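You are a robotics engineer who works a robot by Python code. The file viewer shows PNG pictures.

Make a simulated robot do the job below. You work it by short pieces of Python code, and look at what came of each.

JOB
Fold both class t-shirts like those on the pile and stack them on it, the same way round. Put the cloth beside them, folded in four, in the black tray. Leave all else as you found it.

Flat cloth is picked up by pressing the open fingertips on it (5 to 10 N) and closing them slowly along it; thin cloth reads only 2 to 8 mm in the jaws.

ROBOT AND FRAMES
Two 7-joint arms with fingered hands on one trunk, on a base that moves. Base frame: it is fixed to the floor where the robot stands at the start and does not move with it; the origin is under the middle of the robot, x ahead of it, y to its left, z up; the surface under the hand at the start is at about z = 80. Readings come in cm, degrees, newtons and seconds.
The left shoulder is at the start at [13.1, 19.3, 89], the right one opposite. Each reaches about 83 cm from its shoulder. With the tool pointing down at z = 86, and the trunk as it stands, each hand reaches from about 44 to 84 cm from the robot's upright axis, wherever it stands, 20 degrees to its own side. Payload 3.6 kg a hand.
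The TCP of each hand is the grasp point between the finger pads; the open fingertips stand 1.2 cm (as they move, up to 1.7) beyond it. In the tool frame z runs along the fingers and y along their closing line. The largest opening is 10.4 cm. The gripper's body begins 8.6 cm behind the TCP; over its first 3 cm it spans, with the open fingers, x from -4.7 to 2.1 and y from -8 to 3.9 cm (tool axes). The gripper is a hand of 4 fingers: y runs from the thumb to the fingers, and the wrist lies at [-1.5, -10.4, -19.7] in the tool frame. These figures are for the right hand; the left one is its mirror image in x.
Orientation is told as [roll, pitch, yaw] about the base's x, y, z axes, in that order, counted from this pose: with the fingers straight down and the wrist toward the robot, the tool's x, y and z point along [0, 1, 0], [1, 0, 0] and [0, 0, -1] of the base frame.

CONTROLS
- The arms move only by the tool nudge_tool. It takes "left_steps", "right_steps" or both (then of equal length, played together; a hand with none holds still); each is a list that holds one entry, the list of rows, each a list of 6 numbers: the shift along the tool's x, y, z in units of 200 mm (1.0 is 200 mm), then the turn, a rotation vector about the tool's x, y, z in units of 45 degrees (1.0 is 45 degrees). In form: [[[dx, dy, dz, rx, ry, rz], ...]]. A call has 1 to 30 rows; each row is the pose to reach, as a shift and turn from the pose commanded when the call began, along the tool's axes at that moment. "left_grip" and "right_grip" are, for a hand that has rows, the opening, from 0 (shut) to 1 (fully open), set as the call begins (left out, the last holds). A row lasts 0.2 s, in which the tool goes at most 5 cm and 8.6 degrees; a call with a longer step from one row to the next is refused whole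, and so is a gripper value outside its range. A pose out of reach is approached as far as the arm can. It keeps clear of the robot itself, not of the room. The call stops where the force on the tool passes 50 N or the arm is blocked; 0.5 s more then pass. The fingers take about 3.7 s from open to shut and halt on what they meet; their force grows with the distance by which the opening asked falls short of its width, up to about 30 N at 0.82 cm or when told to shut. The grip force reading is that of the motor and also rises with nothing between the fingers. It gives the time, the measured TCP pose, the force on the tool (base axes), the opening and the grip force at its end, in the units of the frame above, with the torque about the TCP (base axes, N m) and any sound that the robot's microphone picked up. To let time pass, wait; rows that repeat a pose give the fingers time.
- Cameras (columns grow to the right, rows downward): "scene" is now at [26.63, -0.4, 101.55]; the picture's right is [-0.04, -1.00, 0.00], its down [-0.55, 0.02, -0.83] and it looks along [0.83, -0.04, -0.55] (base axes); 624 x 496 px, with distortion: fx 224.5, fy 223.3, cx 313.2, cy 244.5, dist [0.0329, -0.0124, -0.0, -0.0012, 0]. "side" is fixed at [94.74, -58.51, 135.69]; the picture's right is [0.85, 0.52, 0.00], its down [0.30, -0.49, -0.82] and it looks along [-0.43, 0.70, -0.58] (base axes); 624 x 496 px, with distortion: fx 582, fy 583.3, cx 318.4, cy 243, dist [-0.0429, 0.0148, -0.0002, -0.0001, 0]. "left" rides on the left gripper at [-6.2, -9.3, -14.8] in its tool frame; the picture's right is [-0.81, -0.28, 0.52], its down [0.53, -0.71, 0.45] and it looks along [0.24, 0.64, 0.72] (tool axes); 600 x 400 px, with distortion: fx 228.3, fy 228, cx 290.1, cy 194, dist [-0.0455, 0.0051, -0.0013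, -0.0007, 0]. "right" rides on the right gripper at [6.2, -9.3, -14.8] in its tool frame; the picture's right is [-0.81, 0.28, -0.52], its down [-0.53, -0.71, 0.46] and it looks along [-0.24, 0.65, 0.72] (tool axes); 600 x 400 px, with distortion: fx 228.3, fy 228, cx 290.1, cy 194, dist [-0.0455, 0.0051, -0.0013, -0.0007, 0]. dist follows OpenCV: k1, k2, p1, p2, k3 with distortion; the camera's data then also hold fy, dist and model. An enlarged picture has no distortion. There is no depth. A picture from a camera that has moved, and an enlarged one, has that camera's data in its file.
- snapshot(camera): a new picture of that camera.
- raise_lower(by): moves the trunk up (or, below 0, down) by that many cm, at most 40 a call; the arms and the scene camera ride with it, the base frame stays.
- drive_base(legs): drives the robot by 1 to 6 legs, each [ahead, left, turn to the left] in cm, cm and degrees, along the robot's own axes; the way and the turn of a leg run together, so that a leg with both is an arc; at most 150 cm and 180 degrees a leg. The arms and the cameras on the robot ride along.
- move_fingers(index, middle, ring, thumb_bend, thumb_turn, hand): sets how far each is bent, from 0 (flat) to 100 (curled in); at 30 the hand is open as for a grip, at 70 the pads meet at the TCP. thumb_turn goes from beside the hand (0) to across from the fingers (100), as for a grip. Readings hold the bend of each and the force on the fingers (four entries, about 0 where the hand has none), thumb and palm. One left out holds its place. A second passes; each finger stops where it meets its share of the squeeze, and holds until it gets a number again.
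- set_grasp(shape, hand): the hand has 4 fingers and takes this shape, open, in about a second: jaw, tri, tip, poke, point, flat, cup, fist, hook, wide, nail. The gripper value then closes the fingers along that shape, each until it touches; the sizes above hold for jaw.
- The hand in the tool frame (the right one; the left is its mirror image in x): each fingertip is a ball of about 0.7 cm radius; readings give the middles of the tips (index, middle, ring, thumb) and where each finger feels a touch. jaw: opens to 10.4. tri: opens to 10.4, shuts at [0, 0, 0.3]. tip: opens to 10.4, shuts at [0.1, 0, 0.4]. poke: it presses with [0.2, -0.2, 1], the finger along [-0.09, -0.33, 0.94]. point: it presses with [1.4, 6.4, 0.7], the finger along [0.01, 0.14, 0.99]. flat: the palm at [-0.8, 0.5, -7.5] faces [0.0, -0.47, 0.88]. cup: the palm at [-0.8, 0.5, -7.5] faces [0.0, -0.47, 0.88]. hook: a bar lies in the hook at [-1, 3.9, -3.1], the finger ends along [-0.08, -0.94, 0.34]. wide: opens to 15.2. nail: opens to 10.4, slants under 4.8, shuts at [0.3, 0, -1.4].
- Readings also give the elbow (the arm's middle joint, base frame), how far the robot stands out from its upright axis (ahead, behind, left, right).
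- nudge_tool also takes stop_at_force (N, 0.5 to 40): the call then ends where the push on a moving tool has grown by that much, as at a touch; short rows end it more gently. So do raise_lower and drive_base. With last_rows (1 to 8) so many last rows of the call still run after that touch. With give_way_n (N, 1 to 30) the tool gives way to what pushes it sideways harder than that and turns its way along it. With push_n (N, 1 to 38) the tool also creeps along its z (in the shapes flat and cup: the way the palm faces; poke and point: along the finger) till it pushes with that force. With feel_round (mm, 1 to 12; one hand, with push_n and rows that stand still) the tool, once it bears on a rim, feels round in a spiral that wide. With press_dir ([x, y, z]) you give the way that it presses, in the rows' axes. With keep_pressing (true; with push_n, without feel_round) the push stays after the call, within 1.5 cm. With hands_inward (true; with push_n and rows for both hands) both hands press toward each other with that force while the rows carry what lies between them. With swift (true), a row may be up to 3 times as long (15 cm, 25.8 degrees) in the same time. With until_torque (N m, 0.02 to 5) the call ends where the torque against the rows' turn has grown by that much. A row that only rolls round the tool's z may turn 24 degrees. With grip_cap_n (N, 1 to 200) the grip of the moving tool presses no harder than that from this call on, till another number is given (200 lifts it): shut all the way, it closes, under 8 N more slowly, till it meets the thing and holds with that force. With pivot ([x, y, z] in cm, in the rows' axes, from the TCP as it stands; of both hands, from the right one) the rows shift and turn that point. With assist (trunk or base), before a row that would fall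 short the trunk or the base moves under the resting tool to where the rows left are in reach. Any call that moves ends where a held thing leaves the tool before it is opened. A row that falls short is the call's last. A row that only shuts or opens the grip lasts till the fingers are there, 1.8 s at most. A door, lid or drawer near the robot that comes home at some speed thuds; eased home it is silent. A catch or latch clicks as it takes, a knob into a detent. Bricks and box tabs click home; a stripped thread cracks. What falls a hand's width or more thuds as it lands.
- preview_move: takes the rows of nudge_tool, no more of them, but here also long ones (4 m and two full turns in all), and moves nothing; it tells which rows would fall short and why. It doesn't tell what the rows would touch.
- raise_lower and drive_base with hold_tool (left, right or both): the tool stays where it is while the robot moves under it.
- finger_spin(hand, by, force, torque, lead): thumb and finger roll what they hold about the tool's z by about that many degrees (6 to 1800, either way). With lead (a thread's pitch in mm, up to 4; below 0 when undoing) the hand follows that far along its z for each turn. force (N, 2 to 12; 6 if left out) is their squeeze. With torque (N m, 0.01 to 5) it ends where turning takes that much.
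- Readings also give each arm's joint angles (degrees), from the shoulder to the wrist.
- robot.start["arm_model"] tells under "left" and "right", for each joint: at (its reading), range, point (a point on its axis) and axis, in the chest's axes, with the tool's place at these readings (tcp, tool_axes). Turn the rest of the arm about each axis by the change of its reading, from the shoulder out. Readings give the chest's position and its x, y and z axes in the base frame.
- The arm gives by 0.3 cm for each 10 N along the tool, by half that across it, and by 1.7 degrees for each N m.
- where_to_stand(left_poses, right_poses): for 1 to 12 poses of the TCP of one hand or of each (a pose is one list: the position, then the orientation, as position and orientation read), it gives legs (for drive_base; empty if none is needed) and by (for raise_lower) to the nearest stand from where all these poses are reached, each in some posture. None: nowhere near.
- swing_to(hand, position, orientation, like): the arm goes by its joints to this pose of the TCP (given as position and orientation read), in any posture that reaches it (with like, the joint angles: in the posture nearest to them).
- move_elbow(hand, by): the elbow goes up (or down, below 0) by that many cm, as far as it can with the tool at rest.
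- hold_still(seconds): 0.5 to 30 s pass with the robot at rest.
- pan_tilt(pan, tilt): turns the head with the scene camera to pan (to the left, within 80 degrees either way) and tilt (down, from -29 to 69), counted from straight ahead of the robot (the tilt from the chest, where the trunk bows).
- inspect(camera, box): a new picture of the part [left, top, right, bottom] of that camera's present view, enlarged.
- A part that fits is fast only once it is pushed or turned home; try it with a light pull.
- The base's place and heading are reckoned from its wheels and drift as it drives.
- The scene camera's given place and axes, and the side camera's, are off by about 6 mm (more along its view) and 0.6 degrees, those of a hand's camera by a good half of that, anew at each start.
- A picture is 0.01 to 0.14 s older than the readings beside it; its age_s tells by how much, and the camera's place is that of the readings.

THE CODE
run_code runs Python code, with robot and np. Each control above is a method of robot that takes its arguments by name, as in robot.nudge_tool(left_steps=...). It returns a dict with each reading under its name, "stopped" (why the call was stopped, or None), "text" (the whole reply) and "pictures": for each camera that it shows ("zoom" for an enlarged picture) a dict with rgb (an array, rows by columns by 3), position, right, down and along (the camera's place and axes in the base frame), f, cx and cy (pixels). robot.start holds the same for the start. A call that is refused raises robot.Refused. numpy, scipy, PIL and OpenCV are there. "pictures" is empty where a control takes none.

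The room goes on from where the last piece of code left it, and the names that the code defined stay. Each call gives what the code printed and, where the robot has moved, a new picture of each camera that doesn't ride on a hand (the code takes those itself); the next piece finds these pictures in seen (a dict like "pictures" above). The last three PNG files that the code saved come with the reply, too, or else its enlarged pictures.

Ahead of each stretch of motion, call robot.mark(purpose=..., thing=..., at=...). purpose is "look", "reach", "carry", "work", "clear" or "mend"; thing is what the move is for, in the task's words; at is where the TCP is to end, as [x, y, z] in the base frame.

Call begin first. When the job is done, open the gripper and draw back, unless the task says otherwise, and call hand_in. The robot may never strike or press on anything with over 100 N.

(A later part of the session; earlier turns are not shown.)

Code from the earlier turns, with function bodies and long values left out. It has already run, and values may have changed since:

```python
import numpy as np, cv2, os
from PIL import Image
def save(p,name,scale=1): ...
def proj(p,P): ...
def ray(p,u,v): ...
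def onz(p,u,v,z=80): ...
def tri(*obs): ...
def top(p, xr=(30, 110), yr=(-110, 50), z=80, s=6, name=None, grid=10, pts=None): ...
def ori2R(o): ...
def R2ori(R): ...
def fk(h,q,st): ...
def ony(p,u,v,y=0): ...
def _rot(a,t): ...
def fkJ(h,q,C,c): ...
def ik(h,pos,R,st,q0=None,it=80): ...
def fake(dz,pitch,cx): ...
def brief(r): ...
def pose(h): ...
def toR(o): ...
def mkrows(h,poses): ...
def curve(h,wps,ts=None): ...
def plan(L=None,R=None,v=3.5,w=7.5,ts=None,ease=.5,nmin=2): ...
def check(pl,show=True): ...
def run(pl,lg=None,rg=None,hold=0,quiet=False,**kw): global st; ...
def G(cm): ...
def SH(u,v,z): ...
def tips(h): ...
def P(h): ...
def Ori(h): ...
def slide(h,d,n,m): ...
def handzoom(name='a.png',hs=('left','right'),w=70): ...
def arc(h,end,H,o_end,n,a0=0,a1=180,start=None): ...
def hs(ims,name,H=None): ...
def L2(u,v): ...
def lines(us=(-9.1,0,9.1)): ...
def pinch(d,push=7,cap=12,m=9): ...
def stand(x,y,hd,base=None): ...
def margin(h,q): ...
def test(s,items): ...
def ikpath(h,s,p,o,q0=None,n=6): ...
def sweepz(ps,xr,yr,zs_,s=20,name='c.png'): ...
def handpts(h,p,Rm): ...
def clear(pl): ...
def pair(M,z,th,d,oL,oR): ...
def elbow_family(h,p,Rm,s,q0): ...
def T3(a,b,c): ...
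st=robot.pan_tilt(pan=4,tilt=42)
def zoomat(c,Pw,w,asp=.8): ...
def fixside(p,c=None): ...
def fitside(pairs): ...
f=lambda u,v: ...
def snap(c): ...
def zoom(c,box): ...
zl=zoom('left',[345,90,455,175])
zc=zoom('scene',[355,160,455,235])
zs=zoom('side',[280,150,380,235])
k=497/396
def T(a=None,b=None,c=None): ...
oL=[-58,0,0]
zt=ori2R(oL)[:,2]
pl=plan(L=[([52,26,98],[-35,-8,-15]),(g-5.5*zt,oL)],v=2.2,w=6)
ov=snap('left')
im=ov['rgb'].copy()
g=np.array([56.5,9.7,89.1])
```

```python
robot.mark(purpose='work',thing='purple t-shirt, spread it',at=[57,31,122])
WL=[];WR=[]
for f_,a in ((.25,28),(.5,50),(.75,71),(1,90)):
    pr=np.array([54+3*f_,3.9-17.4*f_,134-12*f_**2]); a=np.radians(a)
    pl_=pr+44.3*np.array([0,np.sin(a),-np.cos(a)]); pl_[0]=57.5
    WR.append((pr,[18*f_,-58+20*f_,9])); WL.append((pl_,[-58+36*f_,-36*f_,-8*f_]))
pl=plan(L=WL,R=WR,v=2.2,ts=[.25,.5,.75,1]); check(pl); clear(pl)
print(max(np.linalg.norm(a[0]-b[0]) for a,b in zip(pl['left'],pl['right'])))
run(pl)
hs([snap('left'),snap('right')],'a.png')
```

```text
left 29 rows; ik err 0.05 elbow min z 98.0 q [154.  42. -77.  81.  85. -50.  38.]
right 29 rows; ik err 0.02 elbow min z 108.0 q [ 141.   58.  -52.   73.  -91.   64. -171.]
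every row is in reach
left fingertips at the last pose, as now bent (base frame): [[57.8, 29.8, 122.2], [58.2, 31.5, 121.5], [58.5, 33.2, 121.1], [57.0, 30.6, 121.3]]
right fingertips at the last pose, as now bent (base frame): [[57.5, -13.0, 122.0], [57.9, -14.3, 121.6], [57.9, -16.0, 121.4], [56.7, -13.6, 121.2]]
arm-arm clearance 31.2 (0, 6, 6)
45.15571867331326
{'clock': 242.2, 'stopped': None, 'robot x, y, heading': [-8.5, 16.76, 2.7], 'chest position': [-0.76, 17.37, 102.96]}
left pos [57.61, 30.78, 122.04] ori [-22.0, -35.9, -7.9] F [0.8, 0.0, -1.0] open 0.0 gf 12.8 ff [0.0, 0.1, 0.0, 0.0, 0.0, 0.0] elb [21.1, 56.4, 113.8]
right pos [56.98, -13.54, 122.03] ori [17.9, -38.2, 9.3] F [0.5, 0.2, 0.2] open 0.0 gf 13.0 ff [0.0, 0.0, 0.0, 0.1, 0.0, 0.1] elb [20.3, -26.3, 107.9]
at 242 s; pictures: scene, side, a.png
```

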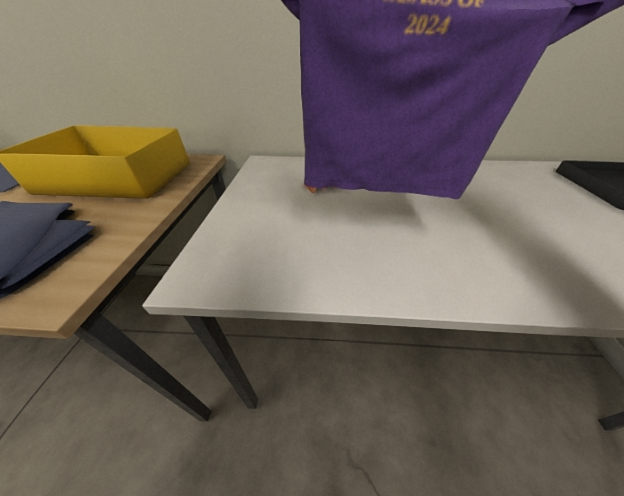

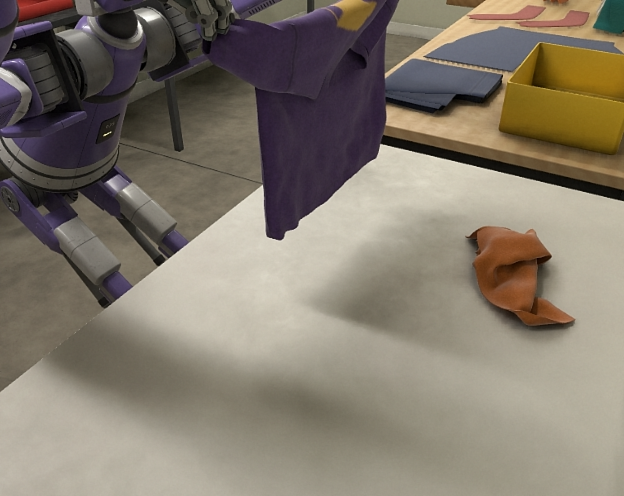

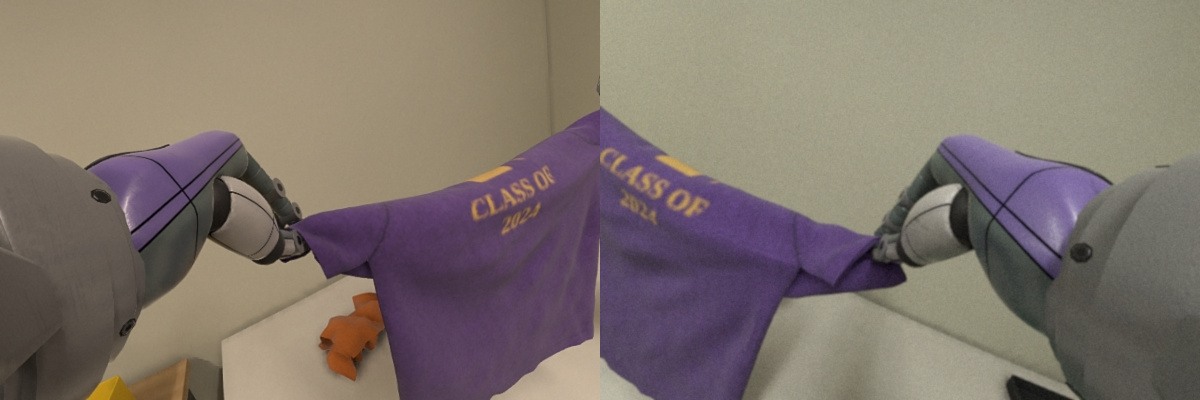

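```python
robot.mark(purpose='carry',thing='purple t-shirt, lay it flat',at=[52,2.5,83])
st=robot.drive_base(legs=[[13,-36.5,0]]); brief(st)
ax=np.array([.999,.048]); ay=np.array([-.048,.999])
def two(x,z,d,oL,oR,yc=-19.5):
    M=np.array([60,yc])+(x-60)*ax
    return (np.r_[M+ay*d/2,z],oL),(np.r_[M-ay*d/2,z],oR)
W=[two(83,120,44.5,[-20,-42,-5],[16,-42,0],yc=-23),two(88,114,44.6,[-20,-40,-5],[16,-40,0])]
pl=plan(L=[w[0] for w in W],R=[w[1] for w in W],v=1.8); check(pl); clear(pl)
W2=[two(82,108,44.7,[-20,-34,-5],[16,-34,0]),two(70,96,44.7,[-18,-22,-3],[15,-22,3]),two(58,86.5,44.7,[-15,-10,0],[14,-10,5]),two(53,83,44.7,[-14,-6,0],[14,-6,5])]
print(test(st,[('left',)+W2[-1][0],('right',)+W2[-1][1]]))
```

```text
{'clock': 246.2, 'stopped': None, 'robot x, y, heading': [5.72, -19.31, 2.2], 'chest position': [14.05, -18.92, 102.95]}
left pos [72.41, -5.67, 122.06] ori [-22.1, -35.9, -8.0] F [0.7, 0.2, -0.7] open 0.0 gf 12.8 ff [0.0, 0.0, 0.0, 0.0, 0.0, 0.0] elb [36.0, 20.0, 113.8]
right pos [71.75, -49.89, 122.04] ori [17.9, -38.2, 9.2] F [0.3, 0.5, 0.1] open 0.0 gf 13.2 ff [0.0, 0.1, 0.0, 0.0, 0.0, 0.0] elb [35.1, -62.6, 107.89]
left 15 rows; ik err 0.05 elbow min z 109.2 q [140.  29. -70.  41.  98. -39.  -4.]
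right 15 rows; ik err 0.05 elbow min z 107.5 q [ 136.   33.  -61.   49. -113.   42. -163.]
every row is in reach
left fingertips at the last pose, as now bent (base frame): [[87.3, 3.1, 114.2], [87.5, 4.8, 113.4], [87.7, 6.6, 113.1], [86.3, 3.8, 113.2]]
right fingertips at the last pose, as now bent (base frame): [[89.7, -40.1, 114.0], [89.9, -41.4, 113.6], [89.5, -43.1, 113.4], [88.7, -40.6, 113.1]]
arm-arm clearance 38.7 (14, 6, 6)
[(np.float64(0.0), 4, [21.0, 31.0, 98.0]), (np.float64(0.0), 8, [21.0, -69.0, 102.0])]
at 246 s; pictures: scene, side
```

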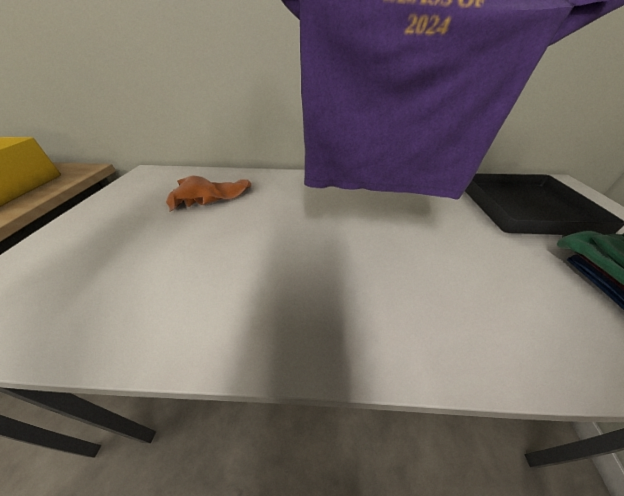

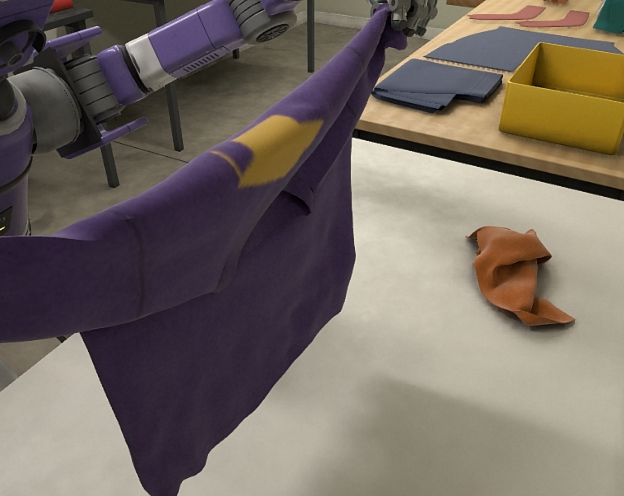

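```python
print(tri((snap('scene'),305,185),(snap('side'),355,260)))
run(pl,quiet=True)
W2=[two(84,111,44.8,[-20,-36,-5],[16,-36,0]),two(70.5,97.5,44.8,[-18,-22,-3],[15,-22,3]),two(58,86.3,44.8,[-15,-10,0],[14,-10,5]),two(52.5,83.2,44.8,[-14,-5,0],[14,-5,5])]
pl=plan(L=[w[0] for w in W2],R=[w[1] for w in W2],v=2.0,ease=.3); check(pl)
run(pl)
sc=snap('scene'); sd=snap('side')
hs([top(p,xr=(36,96),yr=(-52,12),z=80.5,s=10) for p in (sc,sd)],'b.png')
hs([snap('left'),snap('right')],'a.png')
```

```text
(array([69.22, -9.72, 93.94]), [2.38, 2.38])
left 28 rows; ik err 0.04 elbow min z 101.5 q [126.  81. -90. 140.  56. -57.  70.]
right 28 rows; ik err 0.05 elbow min z 100.4 q [ 106.   90.  -70.  136. -116.   51. -123.]
every row is in reach
left fingertips at the last pose, as now bent (base frame): [[52.0, 1.5, 82.9], [51.5, 3.3, 82.5], [51.4, 5.1, 82.4], [50.6, 2.1, 82.8]]
right fingertips at the last pose, as now bent (base frame): [[54.1, -41.7, 82.9], [54.1, -43.1, 82.5], [53.9, -44.8, 82.6], [52.8, -42.3, 82.7]]
{'clock': 256.6, 'stopped': None, 'robot x, y, heading': [5.72, -19.33, 2.2], 'chest position': [14.07, -18.97, 102.93]}
left pos [51.45, 2.37, 83.13] ori [-14.1, -5.3, 0.2] F [0.6, 0.6, -0.2] open 0.0 gf 13.0 ff [0.1, 0.1, 0.1, 0.0, 0.0, 0.1] elb [21.0, 31.0, 101.4]
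right pos [53.55, -42.22, 83.18] ori [14.1, -5.0, 5.0] F [0.3, 0.5, 0.3] open 0.0 gf 13.1 ff [0.0, 0.0, 0.1, 0.0, 0.0, 0.0] elb [20.9, -69.2, 101.6]
at 257 s; pictures: scene, side, b.png, a.png
```

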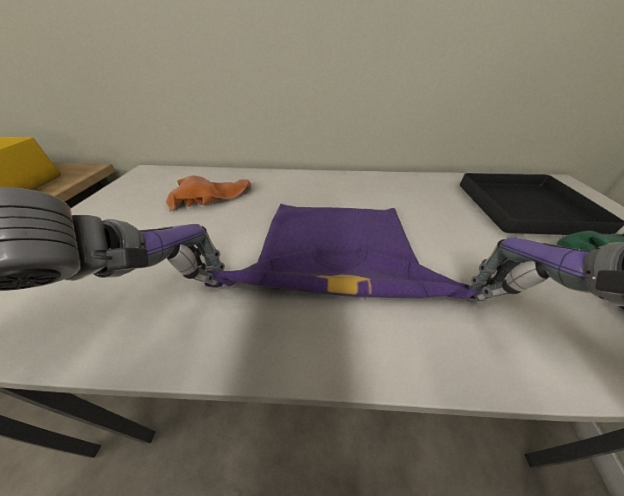

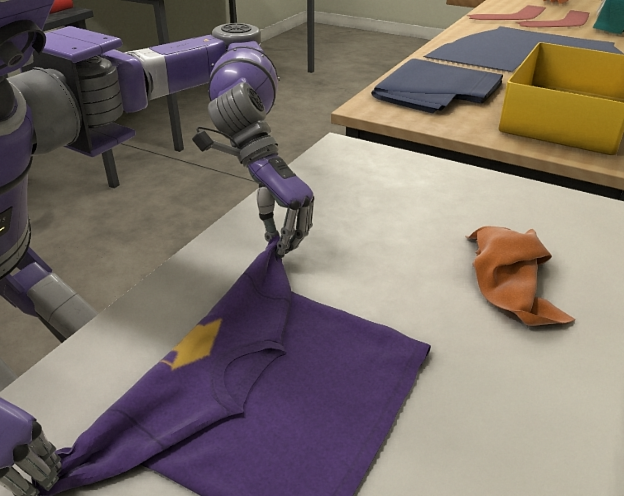

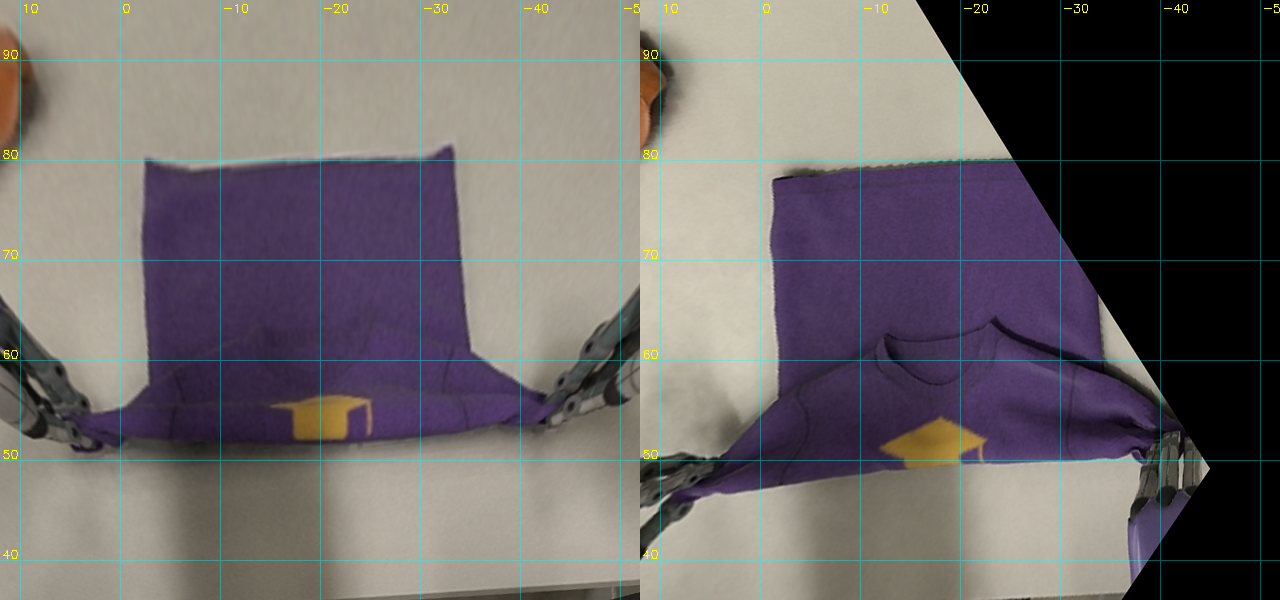

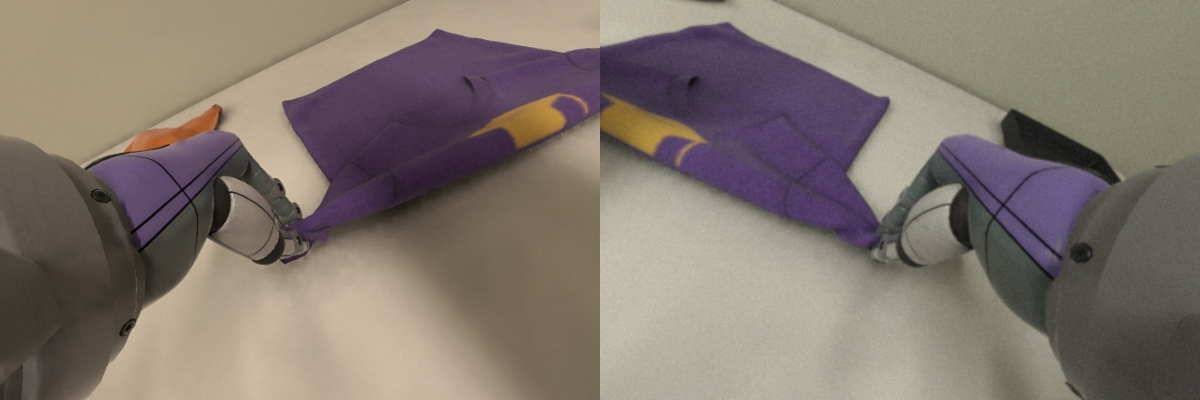

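```python
robot.mark(purpose='clear',thing='purple t-shirt',at=[57,-8,90])
pL,pR=P('left'),P('right')
run(plan(L=[(pL+[0,.6,-.5],[-10,-3,0])],R=[(pR+[0,-.6,-.5],[10,-3,5])],v=.2,w=1.2),lg=G(5.5),rg=G(5.5),hold=1,quiet=True)
pl=plan(L=[(pL+[0,2,4],[-8,-2,0]),([55,-2,91],[0,0,-4]),([58,-7,91],[0,0,-8])],R=[(pR+[0,-2,4],[8,-2,5]),([57,-37,91],[0,0,8]),([59.5,-30,91],[0,0,12])],v=2)
check(pl); clear(pl); run(pl)
sc=snap('scene'); sd=snap('side'); lc=snap('left'); rc=snap('right')
Image.fromarray(np.vstack([np.hstack([top(p,xr=(44,74),yr=(-48,10),z=81,s=13,grid=5) for p in ps]) for ps in ((sc,sd),(lc,rc))])).save('b.png')
hs([lc,rc],'a.png')
```

```text
left 17 rows; ik err 0.04 elbow min z 101.7 q [137.  47. -84. 121.  70. -82.  65.]
right 17 rows; ik err 0.05 elbow min z 100.6 q [ 121.   49.  -65.  121. -115.   91. -123.]
every row is in reach
left fingertips at the last pose, as now bent (base frame): [[61.3, -8.1, 90.6], [61.6, -6.4, 90.6], [61.9, -4.7, 91.0], [54.4, -6.5, 90.7]]
right fingertips at the last pose, as now bent (base frame): [[62.7, -28.6, 90.5], [63.2, -30.3, 90.5], [63.5, -31.9, 90.9], [56.1, -30.6, 90.6]]
arm-arm clearance 9.3 (16, 6, 6)
{'clock': 262.1, 'stopped': None, 'robot x, y, heading': [5.73, -19.33, 2.2], 'chest position': [14.09, -18.97, 102.9]}
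left pos [57.98, -6.99, 90.98] ori [0.2, 0.3, -7.9] F [-0.1, 0.3, 0.1] open 5.46 gf 0.1 ff [0.0, 0.0, 0.1, 0.0, 0.1, 0.0] elb [36.7, 22.2, 106.8]
right pos [59.52, -29.92, 90.97] ori [-0.1, 0.2, 11.9] F [-0.2, 0.2, 0.1] open 5.41 gf 0.1 ff [0.1, 0.0, 0.0, 0.0, 0.0, 0.0] elb [39.9, -59.0, 101.3]
at 262 s; pictures: scene, side, b.png, a.png
```

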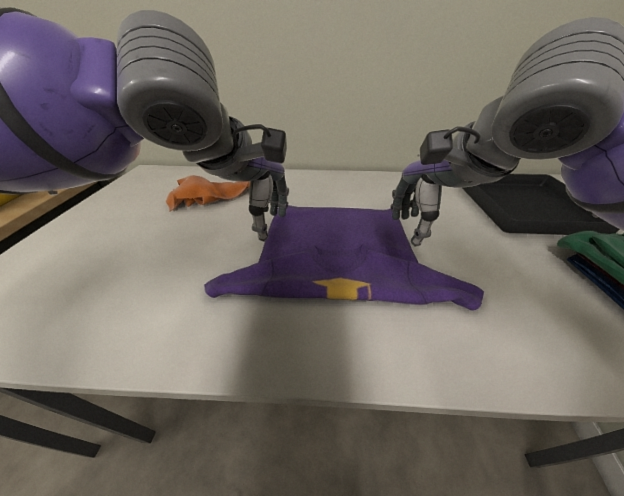

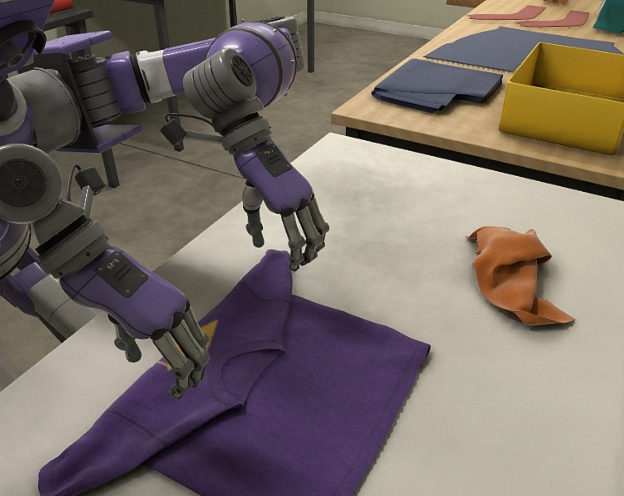

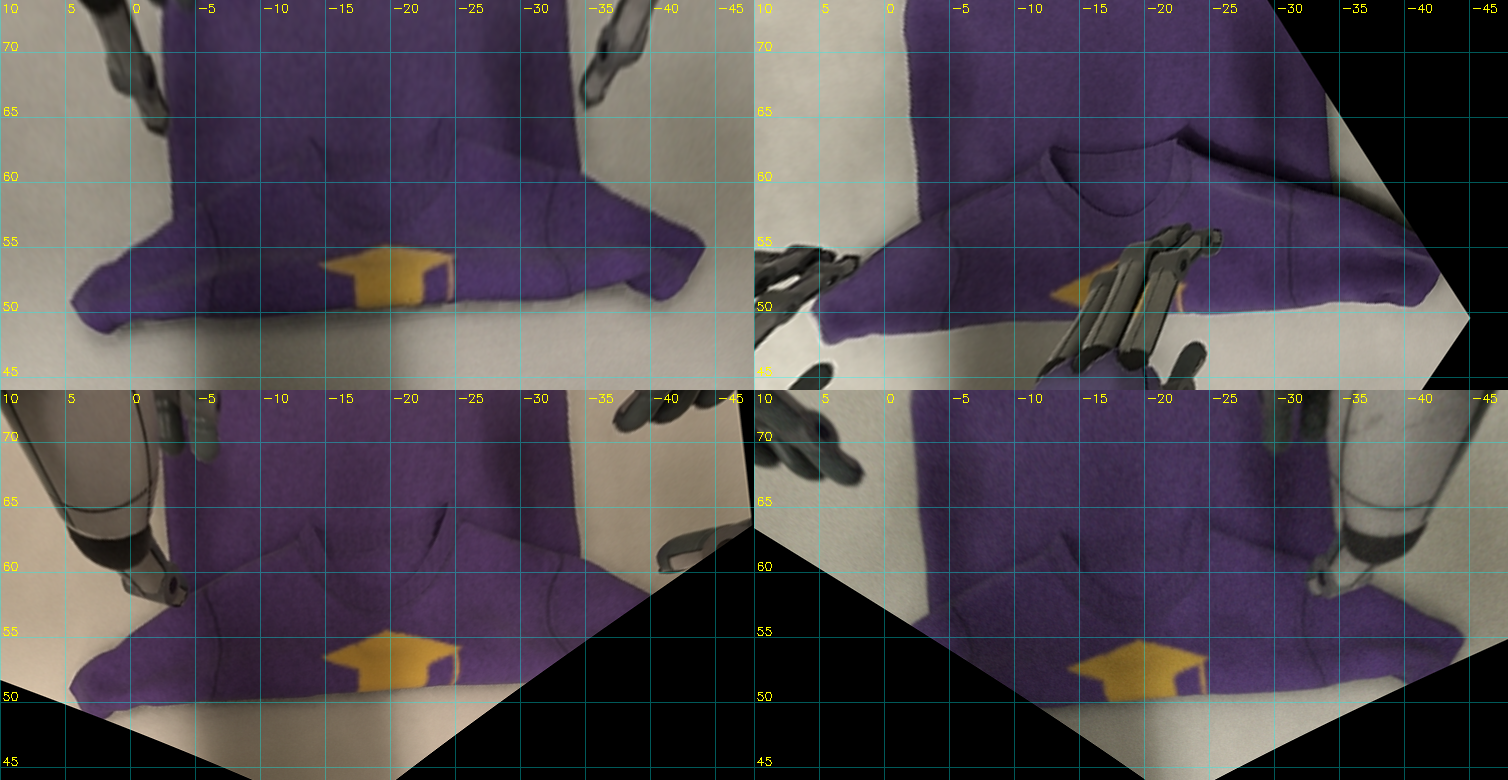

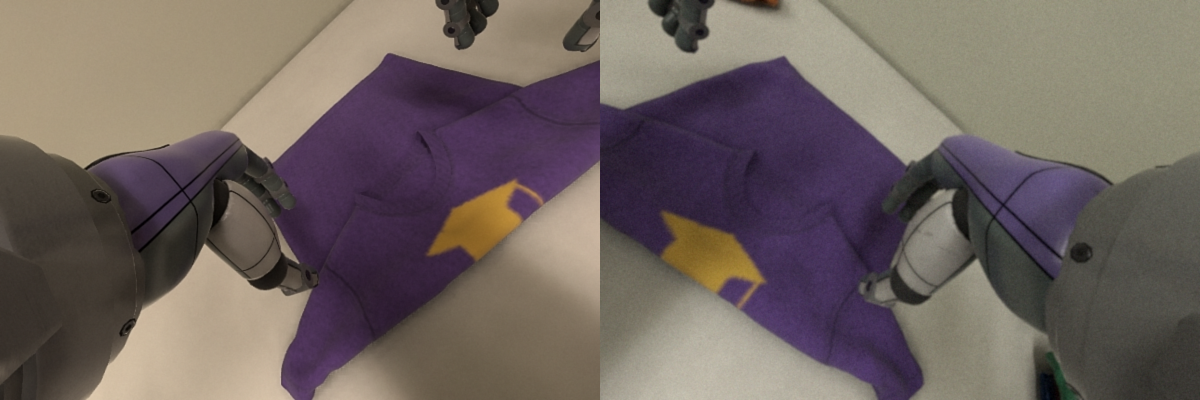

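```python
gl=np.array([56.7,-8.3,82.3]); gr=np.array([59.0,-29.8,82.3])
robot.mark(purpose='reach',thing='purple t-shirt, shoulders',at=gl.tolist())
pl=plan(L=[(gl+[0,0,3],[0,0,0]),(gl,None)],R=[(gr+[0,0,3],[0,0,4]),(gr,None)],v=1.4,ease=.8); clear(pl)
run(pl,lg=G(3.1),rg=G(3.1),quiet=True)
pinch({'left':-.6,'right':-.6},push=5,cap=12)
robot.mark(purpose='work',thing='purple t-shirt, turn the collar part over',at=[44,-8.8,82.5])
pL,pR=P('left'),P('right')
run(plan(L=[(pL+[-.4,0,2.5],None),(pL+[-2.5,-.1,4.8],[0,-8,0])],R=[(pR+[-.4,0,2.5],None),(pR+[-3,-.1,5.3],[0,-8,4])],v=1.1))
handzoom('a.png',w=130)
```

```text
arm-arm clearance 5.1 (8, 6, 6)
left down [56.75 -8.36 81.58] [0.3, 0.5, 2.8] [[59.0, -9.1, 81.2], [59.1, -7.3, 81.2], [59.1, -5.6, 81.6], [54.4, -8.3, 81.3]]
right down [ 59.02 -29.8   81.58] [0.3, -0.1, 2.6] [[61.3, -28.9, 81.2], [61.3, -30.8, 81.1], [61.5, -32.4, 81.6], [56.7, -29.9, 81.3]]
{'clock': 267.7, 'stopped': None, 'robot x, y, heading': [5.73, -19.33, 2.2], 'chest position': [14.02, -18.98, 102.99]}
left pos [56.14, -8.42, 81.64] ori [-0.1, -0.3, -0.4] F [-0.1, 0.2, 4.7] open 0.0 gf 12.1 ff [0.0, 0.1, 0.1, 0.0, 0.0, 0.0] elb [38.2, 21.2, 102.5]
right pos [58.47, -29.84, 81.61] ori [-0.1, -0.1, 4.0] F [-0.1, 0.3, 4.6] open 0.07 gf 12.4 ff [0.1, 0.0, 0.0, 0.0, 0.0, 0.1] elb [39.2, -59.2, 97.0]
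left [[-0.6, 0.41, 0.37], [1.28, 0.36, 0.49], [2.69, 0.01, -0.02], [0.01, -1.08, 0.41]]
right [[0.71, 0.52, 0.39], [-1.08, 0.38, 0.44], [-2.82, -0.02, 0.1], [0.13, -1.32, 0.28]]
{'clock': 269.5, 'stopped': None, 'robot x, y, heading': [5.73, -19.33, 2.2], 'chest position': [14.06, -18.97, 102.99]}
left pos [53.63, -8.49, 86.24] ori [0.2, -7.9, 0.0] F [0.4, 0.4, -0.1] open 0.0 gf 11.3 ff [0.0, 0.0, 0.0, 0.1, 0.0, 0.0] elb [37.6, 21.7, 104.2]
right pos [55.43, -30.01, 86.73] ori [0.1, -7.8, 3.8] F [-0.1, 0.5, 0.0] open 0.0 gf 12.0 ff [0.0, 0.1, 0.0, 0.1, 0.1, 0.0] elb [38.4, -60.4, 98.7]
at 270 s; pictures: scene, side, a.png
```

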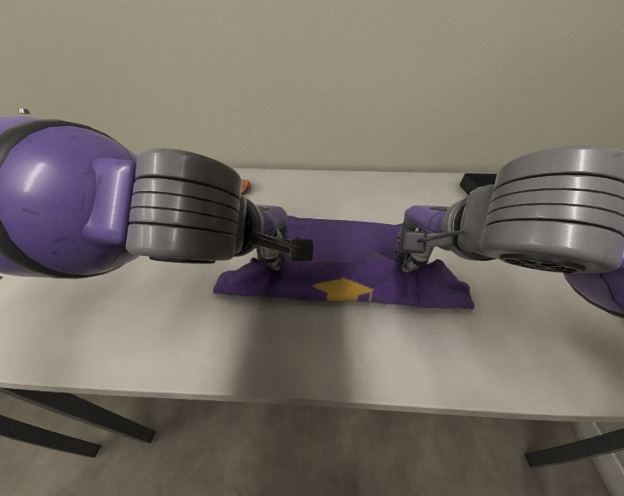

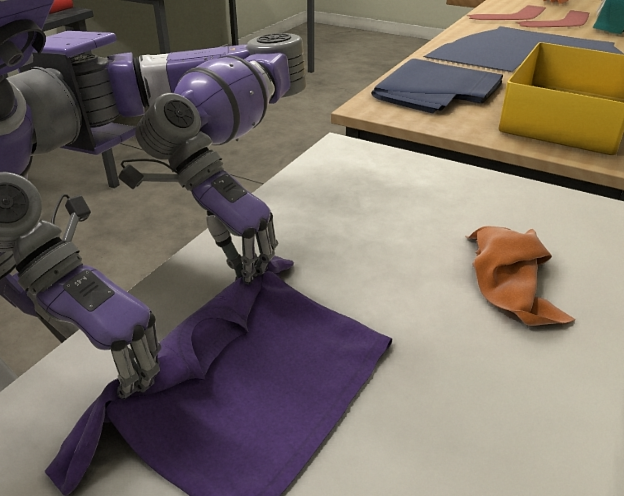

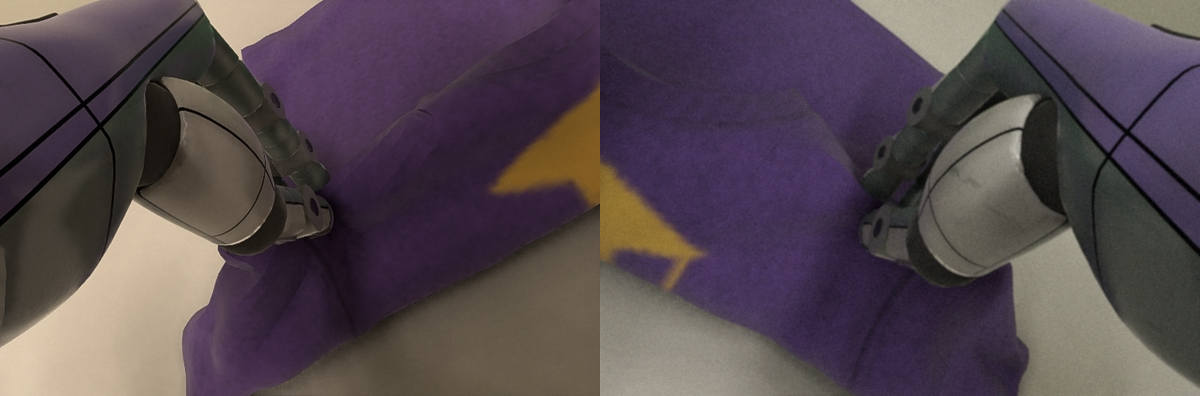

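```python
robot.mark(purpose='mend',thing='purple t-shirt',at=[70,-5,90])
pL,pR=P('left'),P('right')
run(plan(L=[(pL+[1,0,-1.5],[0,-4,0])],R=[(pR+[1,0,-1.5],[0,-4,4])],v=.35,w=1.5),lg=G(5),rg=G(5),hold=1,quiet=True)
pl=plan(L=[(pL+[2,.5,4],None),([67,-6,91],[0,0,0])],R=[(pR+[2,-.5,4],None),([68.5,-31,91],[0,0,4])],v=2.2)
clear(pl); run(pl,lg=G(2.6),rg=G(2.6))
sc=snap('scene'); sd=snap('side'); lc=snap('left'); rc=snap('right')
Image.fromarray(np.vstack([np.hstack([top(p,xr=(44,80),yr=(-48,10),z=80.4,s=12,grid=5) for p in ps]) for ps in ((sc,sd),(lc,rc))])).save('b.png')
```

```text
arm-arm clearance 5.3 (0, 6, 6)
{'clock': 274.0, 'stopped': None, 'robot x, y, heading': [5.73, -19.34, 2.2], 'chest position': [14.11, -18.98, 102.83]}
left pos [66.95, -5.96, 91.03] ori [-0.2, 0.2, -0.1] F [0.1, 0.5, 0.1] open 2.55 gf 0.0 ff [0.0, 0.0, 0.0, 0.1, 0.1, 0.0] elb [39.8, 18.8, 106.3]
right pos [68.57, -30.96, 91.04] ori [0.0, 0.0, 4.3] F [-0.1, 0.3, 0.2] open 2.4 gf 0.1 ff [0.0, 0.0, 0.0, 0.0, 0.0, 0.1] elb [42.6, -55.5, 101.0]
at 274 s; pictures: scene, side, b.png
```

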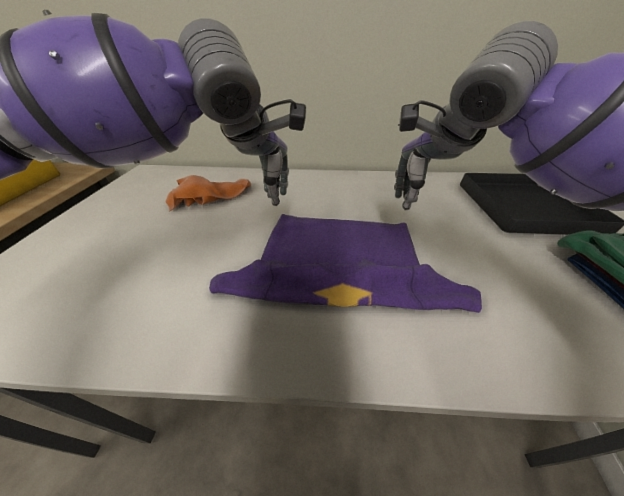

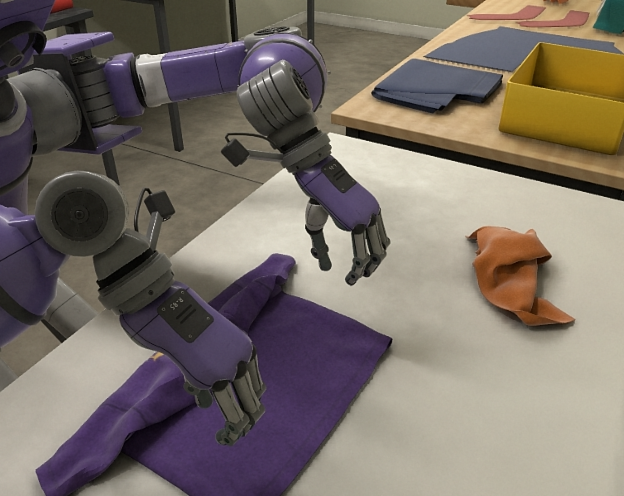

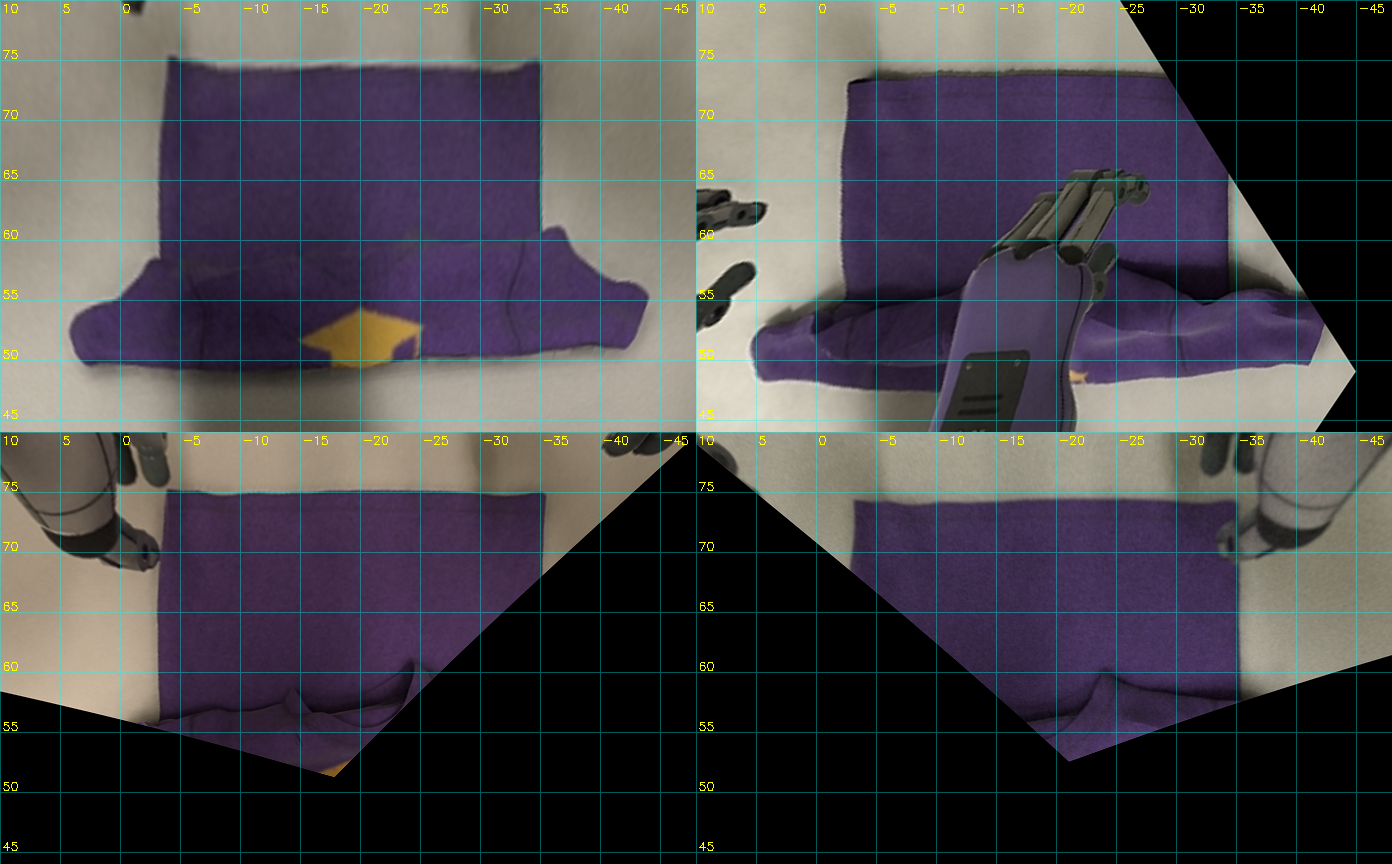

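```python
gl=np.array([72.8,-5.9,81.8]); gr=np.array([72.3,-33.2,81.8])
robot.mark(purpose='mend',thing='purple t-shirt, hem corners',at=gl.tolist())
pl=plan(L=[(gl+[0,0,3],[0,0,0]),(gl,None)],R=[(gr+[0,0,3],[0,0,2]),(gr,None)],v=1.5,ease=.8)
run(pl,lg=G(2.9),rg=G(2.9),quiet=True)
pinch({'left':-1.2,'right':-1.2},push=7,cap=12)
handzoom('a.png',w=70)
pL,pR=P('left'),P('right')
def both(x,z,pt): return ([x,pL[1]+.1,z],[0,pt,-3]),([x,pR[1]-.1,z],[0,pt,5])
W=[both(70.5,86,-3),both(63,97,-14),both(55,107,-26),both(50,116,-38)]
pl=plan(L=[w[0] for w in W],R=[w[1] for w in W],v=2); check(pl); clear(pl)
```

```text
left down [72.82 -5.9  81.29] [0.1, 0.6, 8.5] [[75.1, -6.4, 81.0], [75.0, -4.8, 80.9], [75.1, -3.0, 81.3], [70.6, -5.9, 81.0]]
right down [ 72.26 -33.14  81.33] [-0.5, -0.1, 7.6] [[74.4, -32.5, 81.1], [74.3, -34.1, 81.0], [74.6, -35.8, 81.3], [70.1, -33.2, 81.0]]
{'clock': 280.2, 'stopped': None, 'robot x, y, heading': [5.73, -19.33, 2.3], 'chest position': [13.97, -18.97, 102.96]}
left pos [71.63, -5.94, 81.36] ori [0.1, -0.2, 0.4] F [-0.9, 0.0, 7.4] open 0.0 gf 11.8 ff [0.0, 0.1, 0.0, 0.0, 0.1, 0.1] elb [41.6, 16.7, 101.5]
right pos [71.04, -33.16, 81.42] ori [0.2, -0.1, 2.0] F [-0.2, 1.4, 6.1] open 0.0 gf 11.5 ff [0.0, 0.1, 0.1, 0.0, 0.1, 0.0] elb [41.5, -56.3, 96.7]
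left [[-0.54, 0.58, 0.52], [1.13, 0.6, 0.47], [2.88, 0.0, 0.02], [0.09, -0.98, 0.4]]
right [[0.49, 0.55, 0.49], [-1.13, 0.34, 0.36], [-2.62, 0.0, 0.1], [0.0, -0.75, 0.39]]
left 27 rows; ik err 0.05 elbow min z 101.8 q [163.  52. -66. 136.  69. -95.  76.]
right 27 rows; ik err 0.04 elbow min z 97.1 q [ 149.   54.  -47.  138. -111.  106. -111.]
left hand would fall short: row 25, 26, 27, 28 (row 25: the arm would meet the robot's body; short by 1.0 cm and 1.0 degrees; the last pose is in reach with the trunk moved by 5.0 cm; with assist the robot looks for a place from which the rows are in reach)
left fingertips at the last pose, as now bent (base frame): [[50.7, -6.2, 115.5], [50.9, -4.6, 115.6], [50.2, -2.9, 115.6], [49.5, -5.5, 114.7]]
right fingertips at the last pose, as now bent (base frame): [[50.7, -32.5, 115.5], [50.6, -34.2, 115.4], [50.3, -35.8, 115.5], [49.6, -33.1, 114.8]]
arm-arm clearance 10.6 (0, 6, 6)
at 280 s; pictures: scene, side, a.png
```

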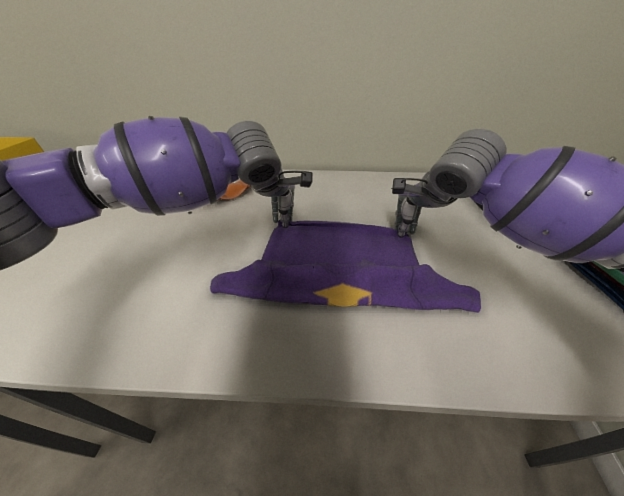

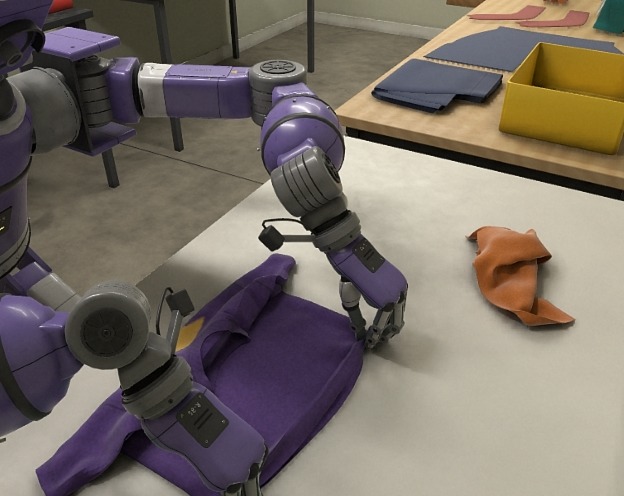

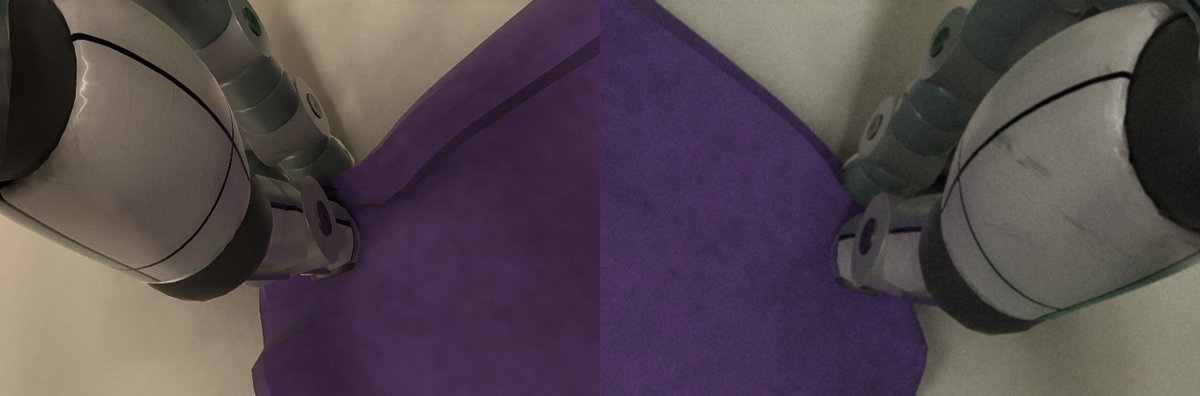

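```python
def both(x,z,pt,yw=0): return ([x,pL[1]+.1,z],[0,pt,-yw]),([x,pR[1]-.1,z],[0,pt,2+yw])
W=[both(70.5,86,-3,2),both(64,96.5,-12,6),both(57.5,106,-22,10),both(54,113.5,-30,13)]
pl=plan(L=[w[0] for w in W],R=[w[1] for w in W],v=2); t=check(pl)
robot.mark(purpose='work',thing='purple t-shirt, let the collar part fall open',at=[54,-5.8,113.5])
if t.startswith('every'): run(pl)
hs([snap('left'),snap('right')],'a.png')
```

```text
left 24 rows; ik err 0.05 elbow min z 101.8 q [156.  55. -68. 128.  74. -82.  61.]
right 24 rows; ik err 0.05 elbow min z 97.1 q [ 141.   58.  -47.  130. -107.   92. -125.]
every row is in reach
left fingertips at the last pose, as now bent (base frame): [[54.6, -6.3, 112.9], [55.0, -4.8, 112.9], [54.7, -3.0, 113.1], [53.4, -5.4, 112.2]]
right fingertips at the last pose, as now bent (base frame): [[54.5, -32.5, 112.9], [54.7, -34.1, 112.9], [54.7, -35.7, 113.0], [53.5, -33.3, 112.3]]
{'clock': 285.4, 'stopped': None, 'robot x, y, heading': [5.73, -19.33, 2.2], 'chest position': [14.07, -18.98, 102.96]}
left pos [54.02, -5.71, 113.09] ori [0.2, -29.7, -13.3] F [0.6, 0.1, -0.4] open 0.0 gf 11.9 ff [0.0, 0.0, 0.0, 0.0, 0.0, 0.0] elb [31.3, 25.2, 111.5]
right pos [53.99, -33.18, 113.07] ori [-0.3, -30.0, 15.1] F [0.1, 0.1, 0.0] open 0.0 gf 11.9 ff [0.0, 0.1, 0.0, 0.0, 0.0, 0.1] elb [34.8, -62.8, 107.9]
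at 286 s; pictures: scene, side, a.png
```

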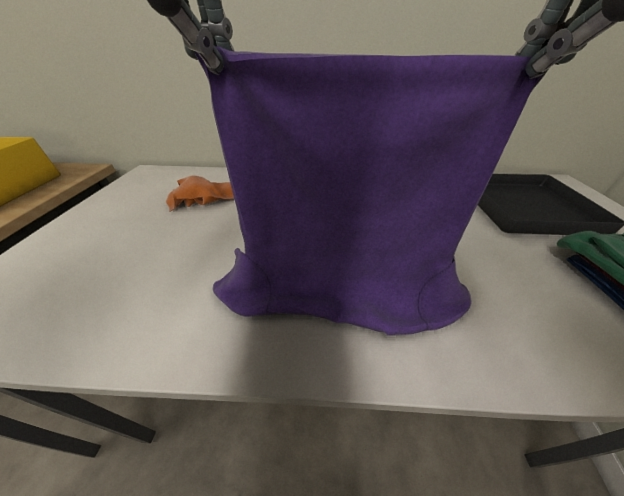

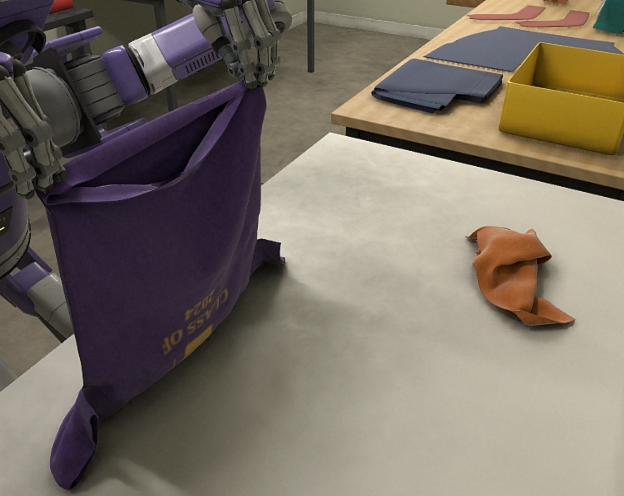

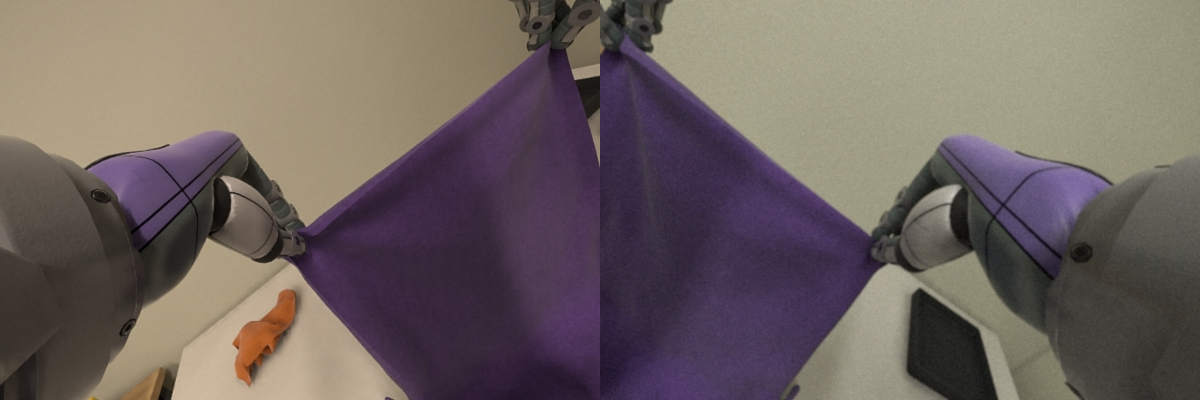

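```python
robot.mark(purpose='work',thing='purple t-shirt, lay it flat',at=[41,-6,124])
W=[both(54,124,-40,13)]
pl=plan(L=[w[0] for w in W],R=[w[1] for w in W],v=1.6); t=check(pl)
if t.startswith('every'):
    run(pl,quiet=True)
    st=robot.drive_base(legs=[[-12.5,0,0]]); brief(st)
sc=snap('scene'); sd=snap('side')
hs([zoom('scene',[190,170,500,350]),zoom('side',[0,130,300,470])],'a.png',H=560)
```

```text
left 9 rows; ik err 0.03 elbow min z 111.8 q [161.  50. -60. 117.  72. -84.  55.]
right 9 rows; ik err 0.03 elbow min z 108.2 q [ 151.   52.  -45.  119. -109.   93. -130.]
every row is in reach
left fingertips at the last pose, as now bent (base frame): [[54.6, -6.4, 124.0], [55.0, -4.9, 124.0], [54.6, -3.0, 124.0], [53.6, -5.6, 123.1]]
right fingertips at the last pose, as now bent (base frame): [[54.5, -32.6, 123.9], [54.8, -34.2, 123.9], [54.8, -35.8, 123.9], [53.7, -33.3, 123.2]]
{'clock': 289.7, 'stopped': None, 'robot x, y, heading': [-6.97, -19.76, 2.4], 'chest position': [1.31, -19.58, 102.92]}
left pos [41.21, -6.37, 123.97] ori [-0.3, -40.3, -12.9] F [0.6, 0.2, -0.4] open 0.0 gf 12.6 ff [0.2, 0.0, 0.0, 0.1, 0.0, 0.1] elb [20.8, 21.8, 113.5]
right pos [41.28, -33.81, 123.98] ori [0.3, -40.1, 14.8] F [0.2, 0.0, 0.0] open 0.0 gf 11.4 ff [0.1, 0.0, 0.0, 0.1, 0.1, 0.0] elb [23.1, -61.1, 112.0]
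at 290 s; pictures: scene, side, a.png
```

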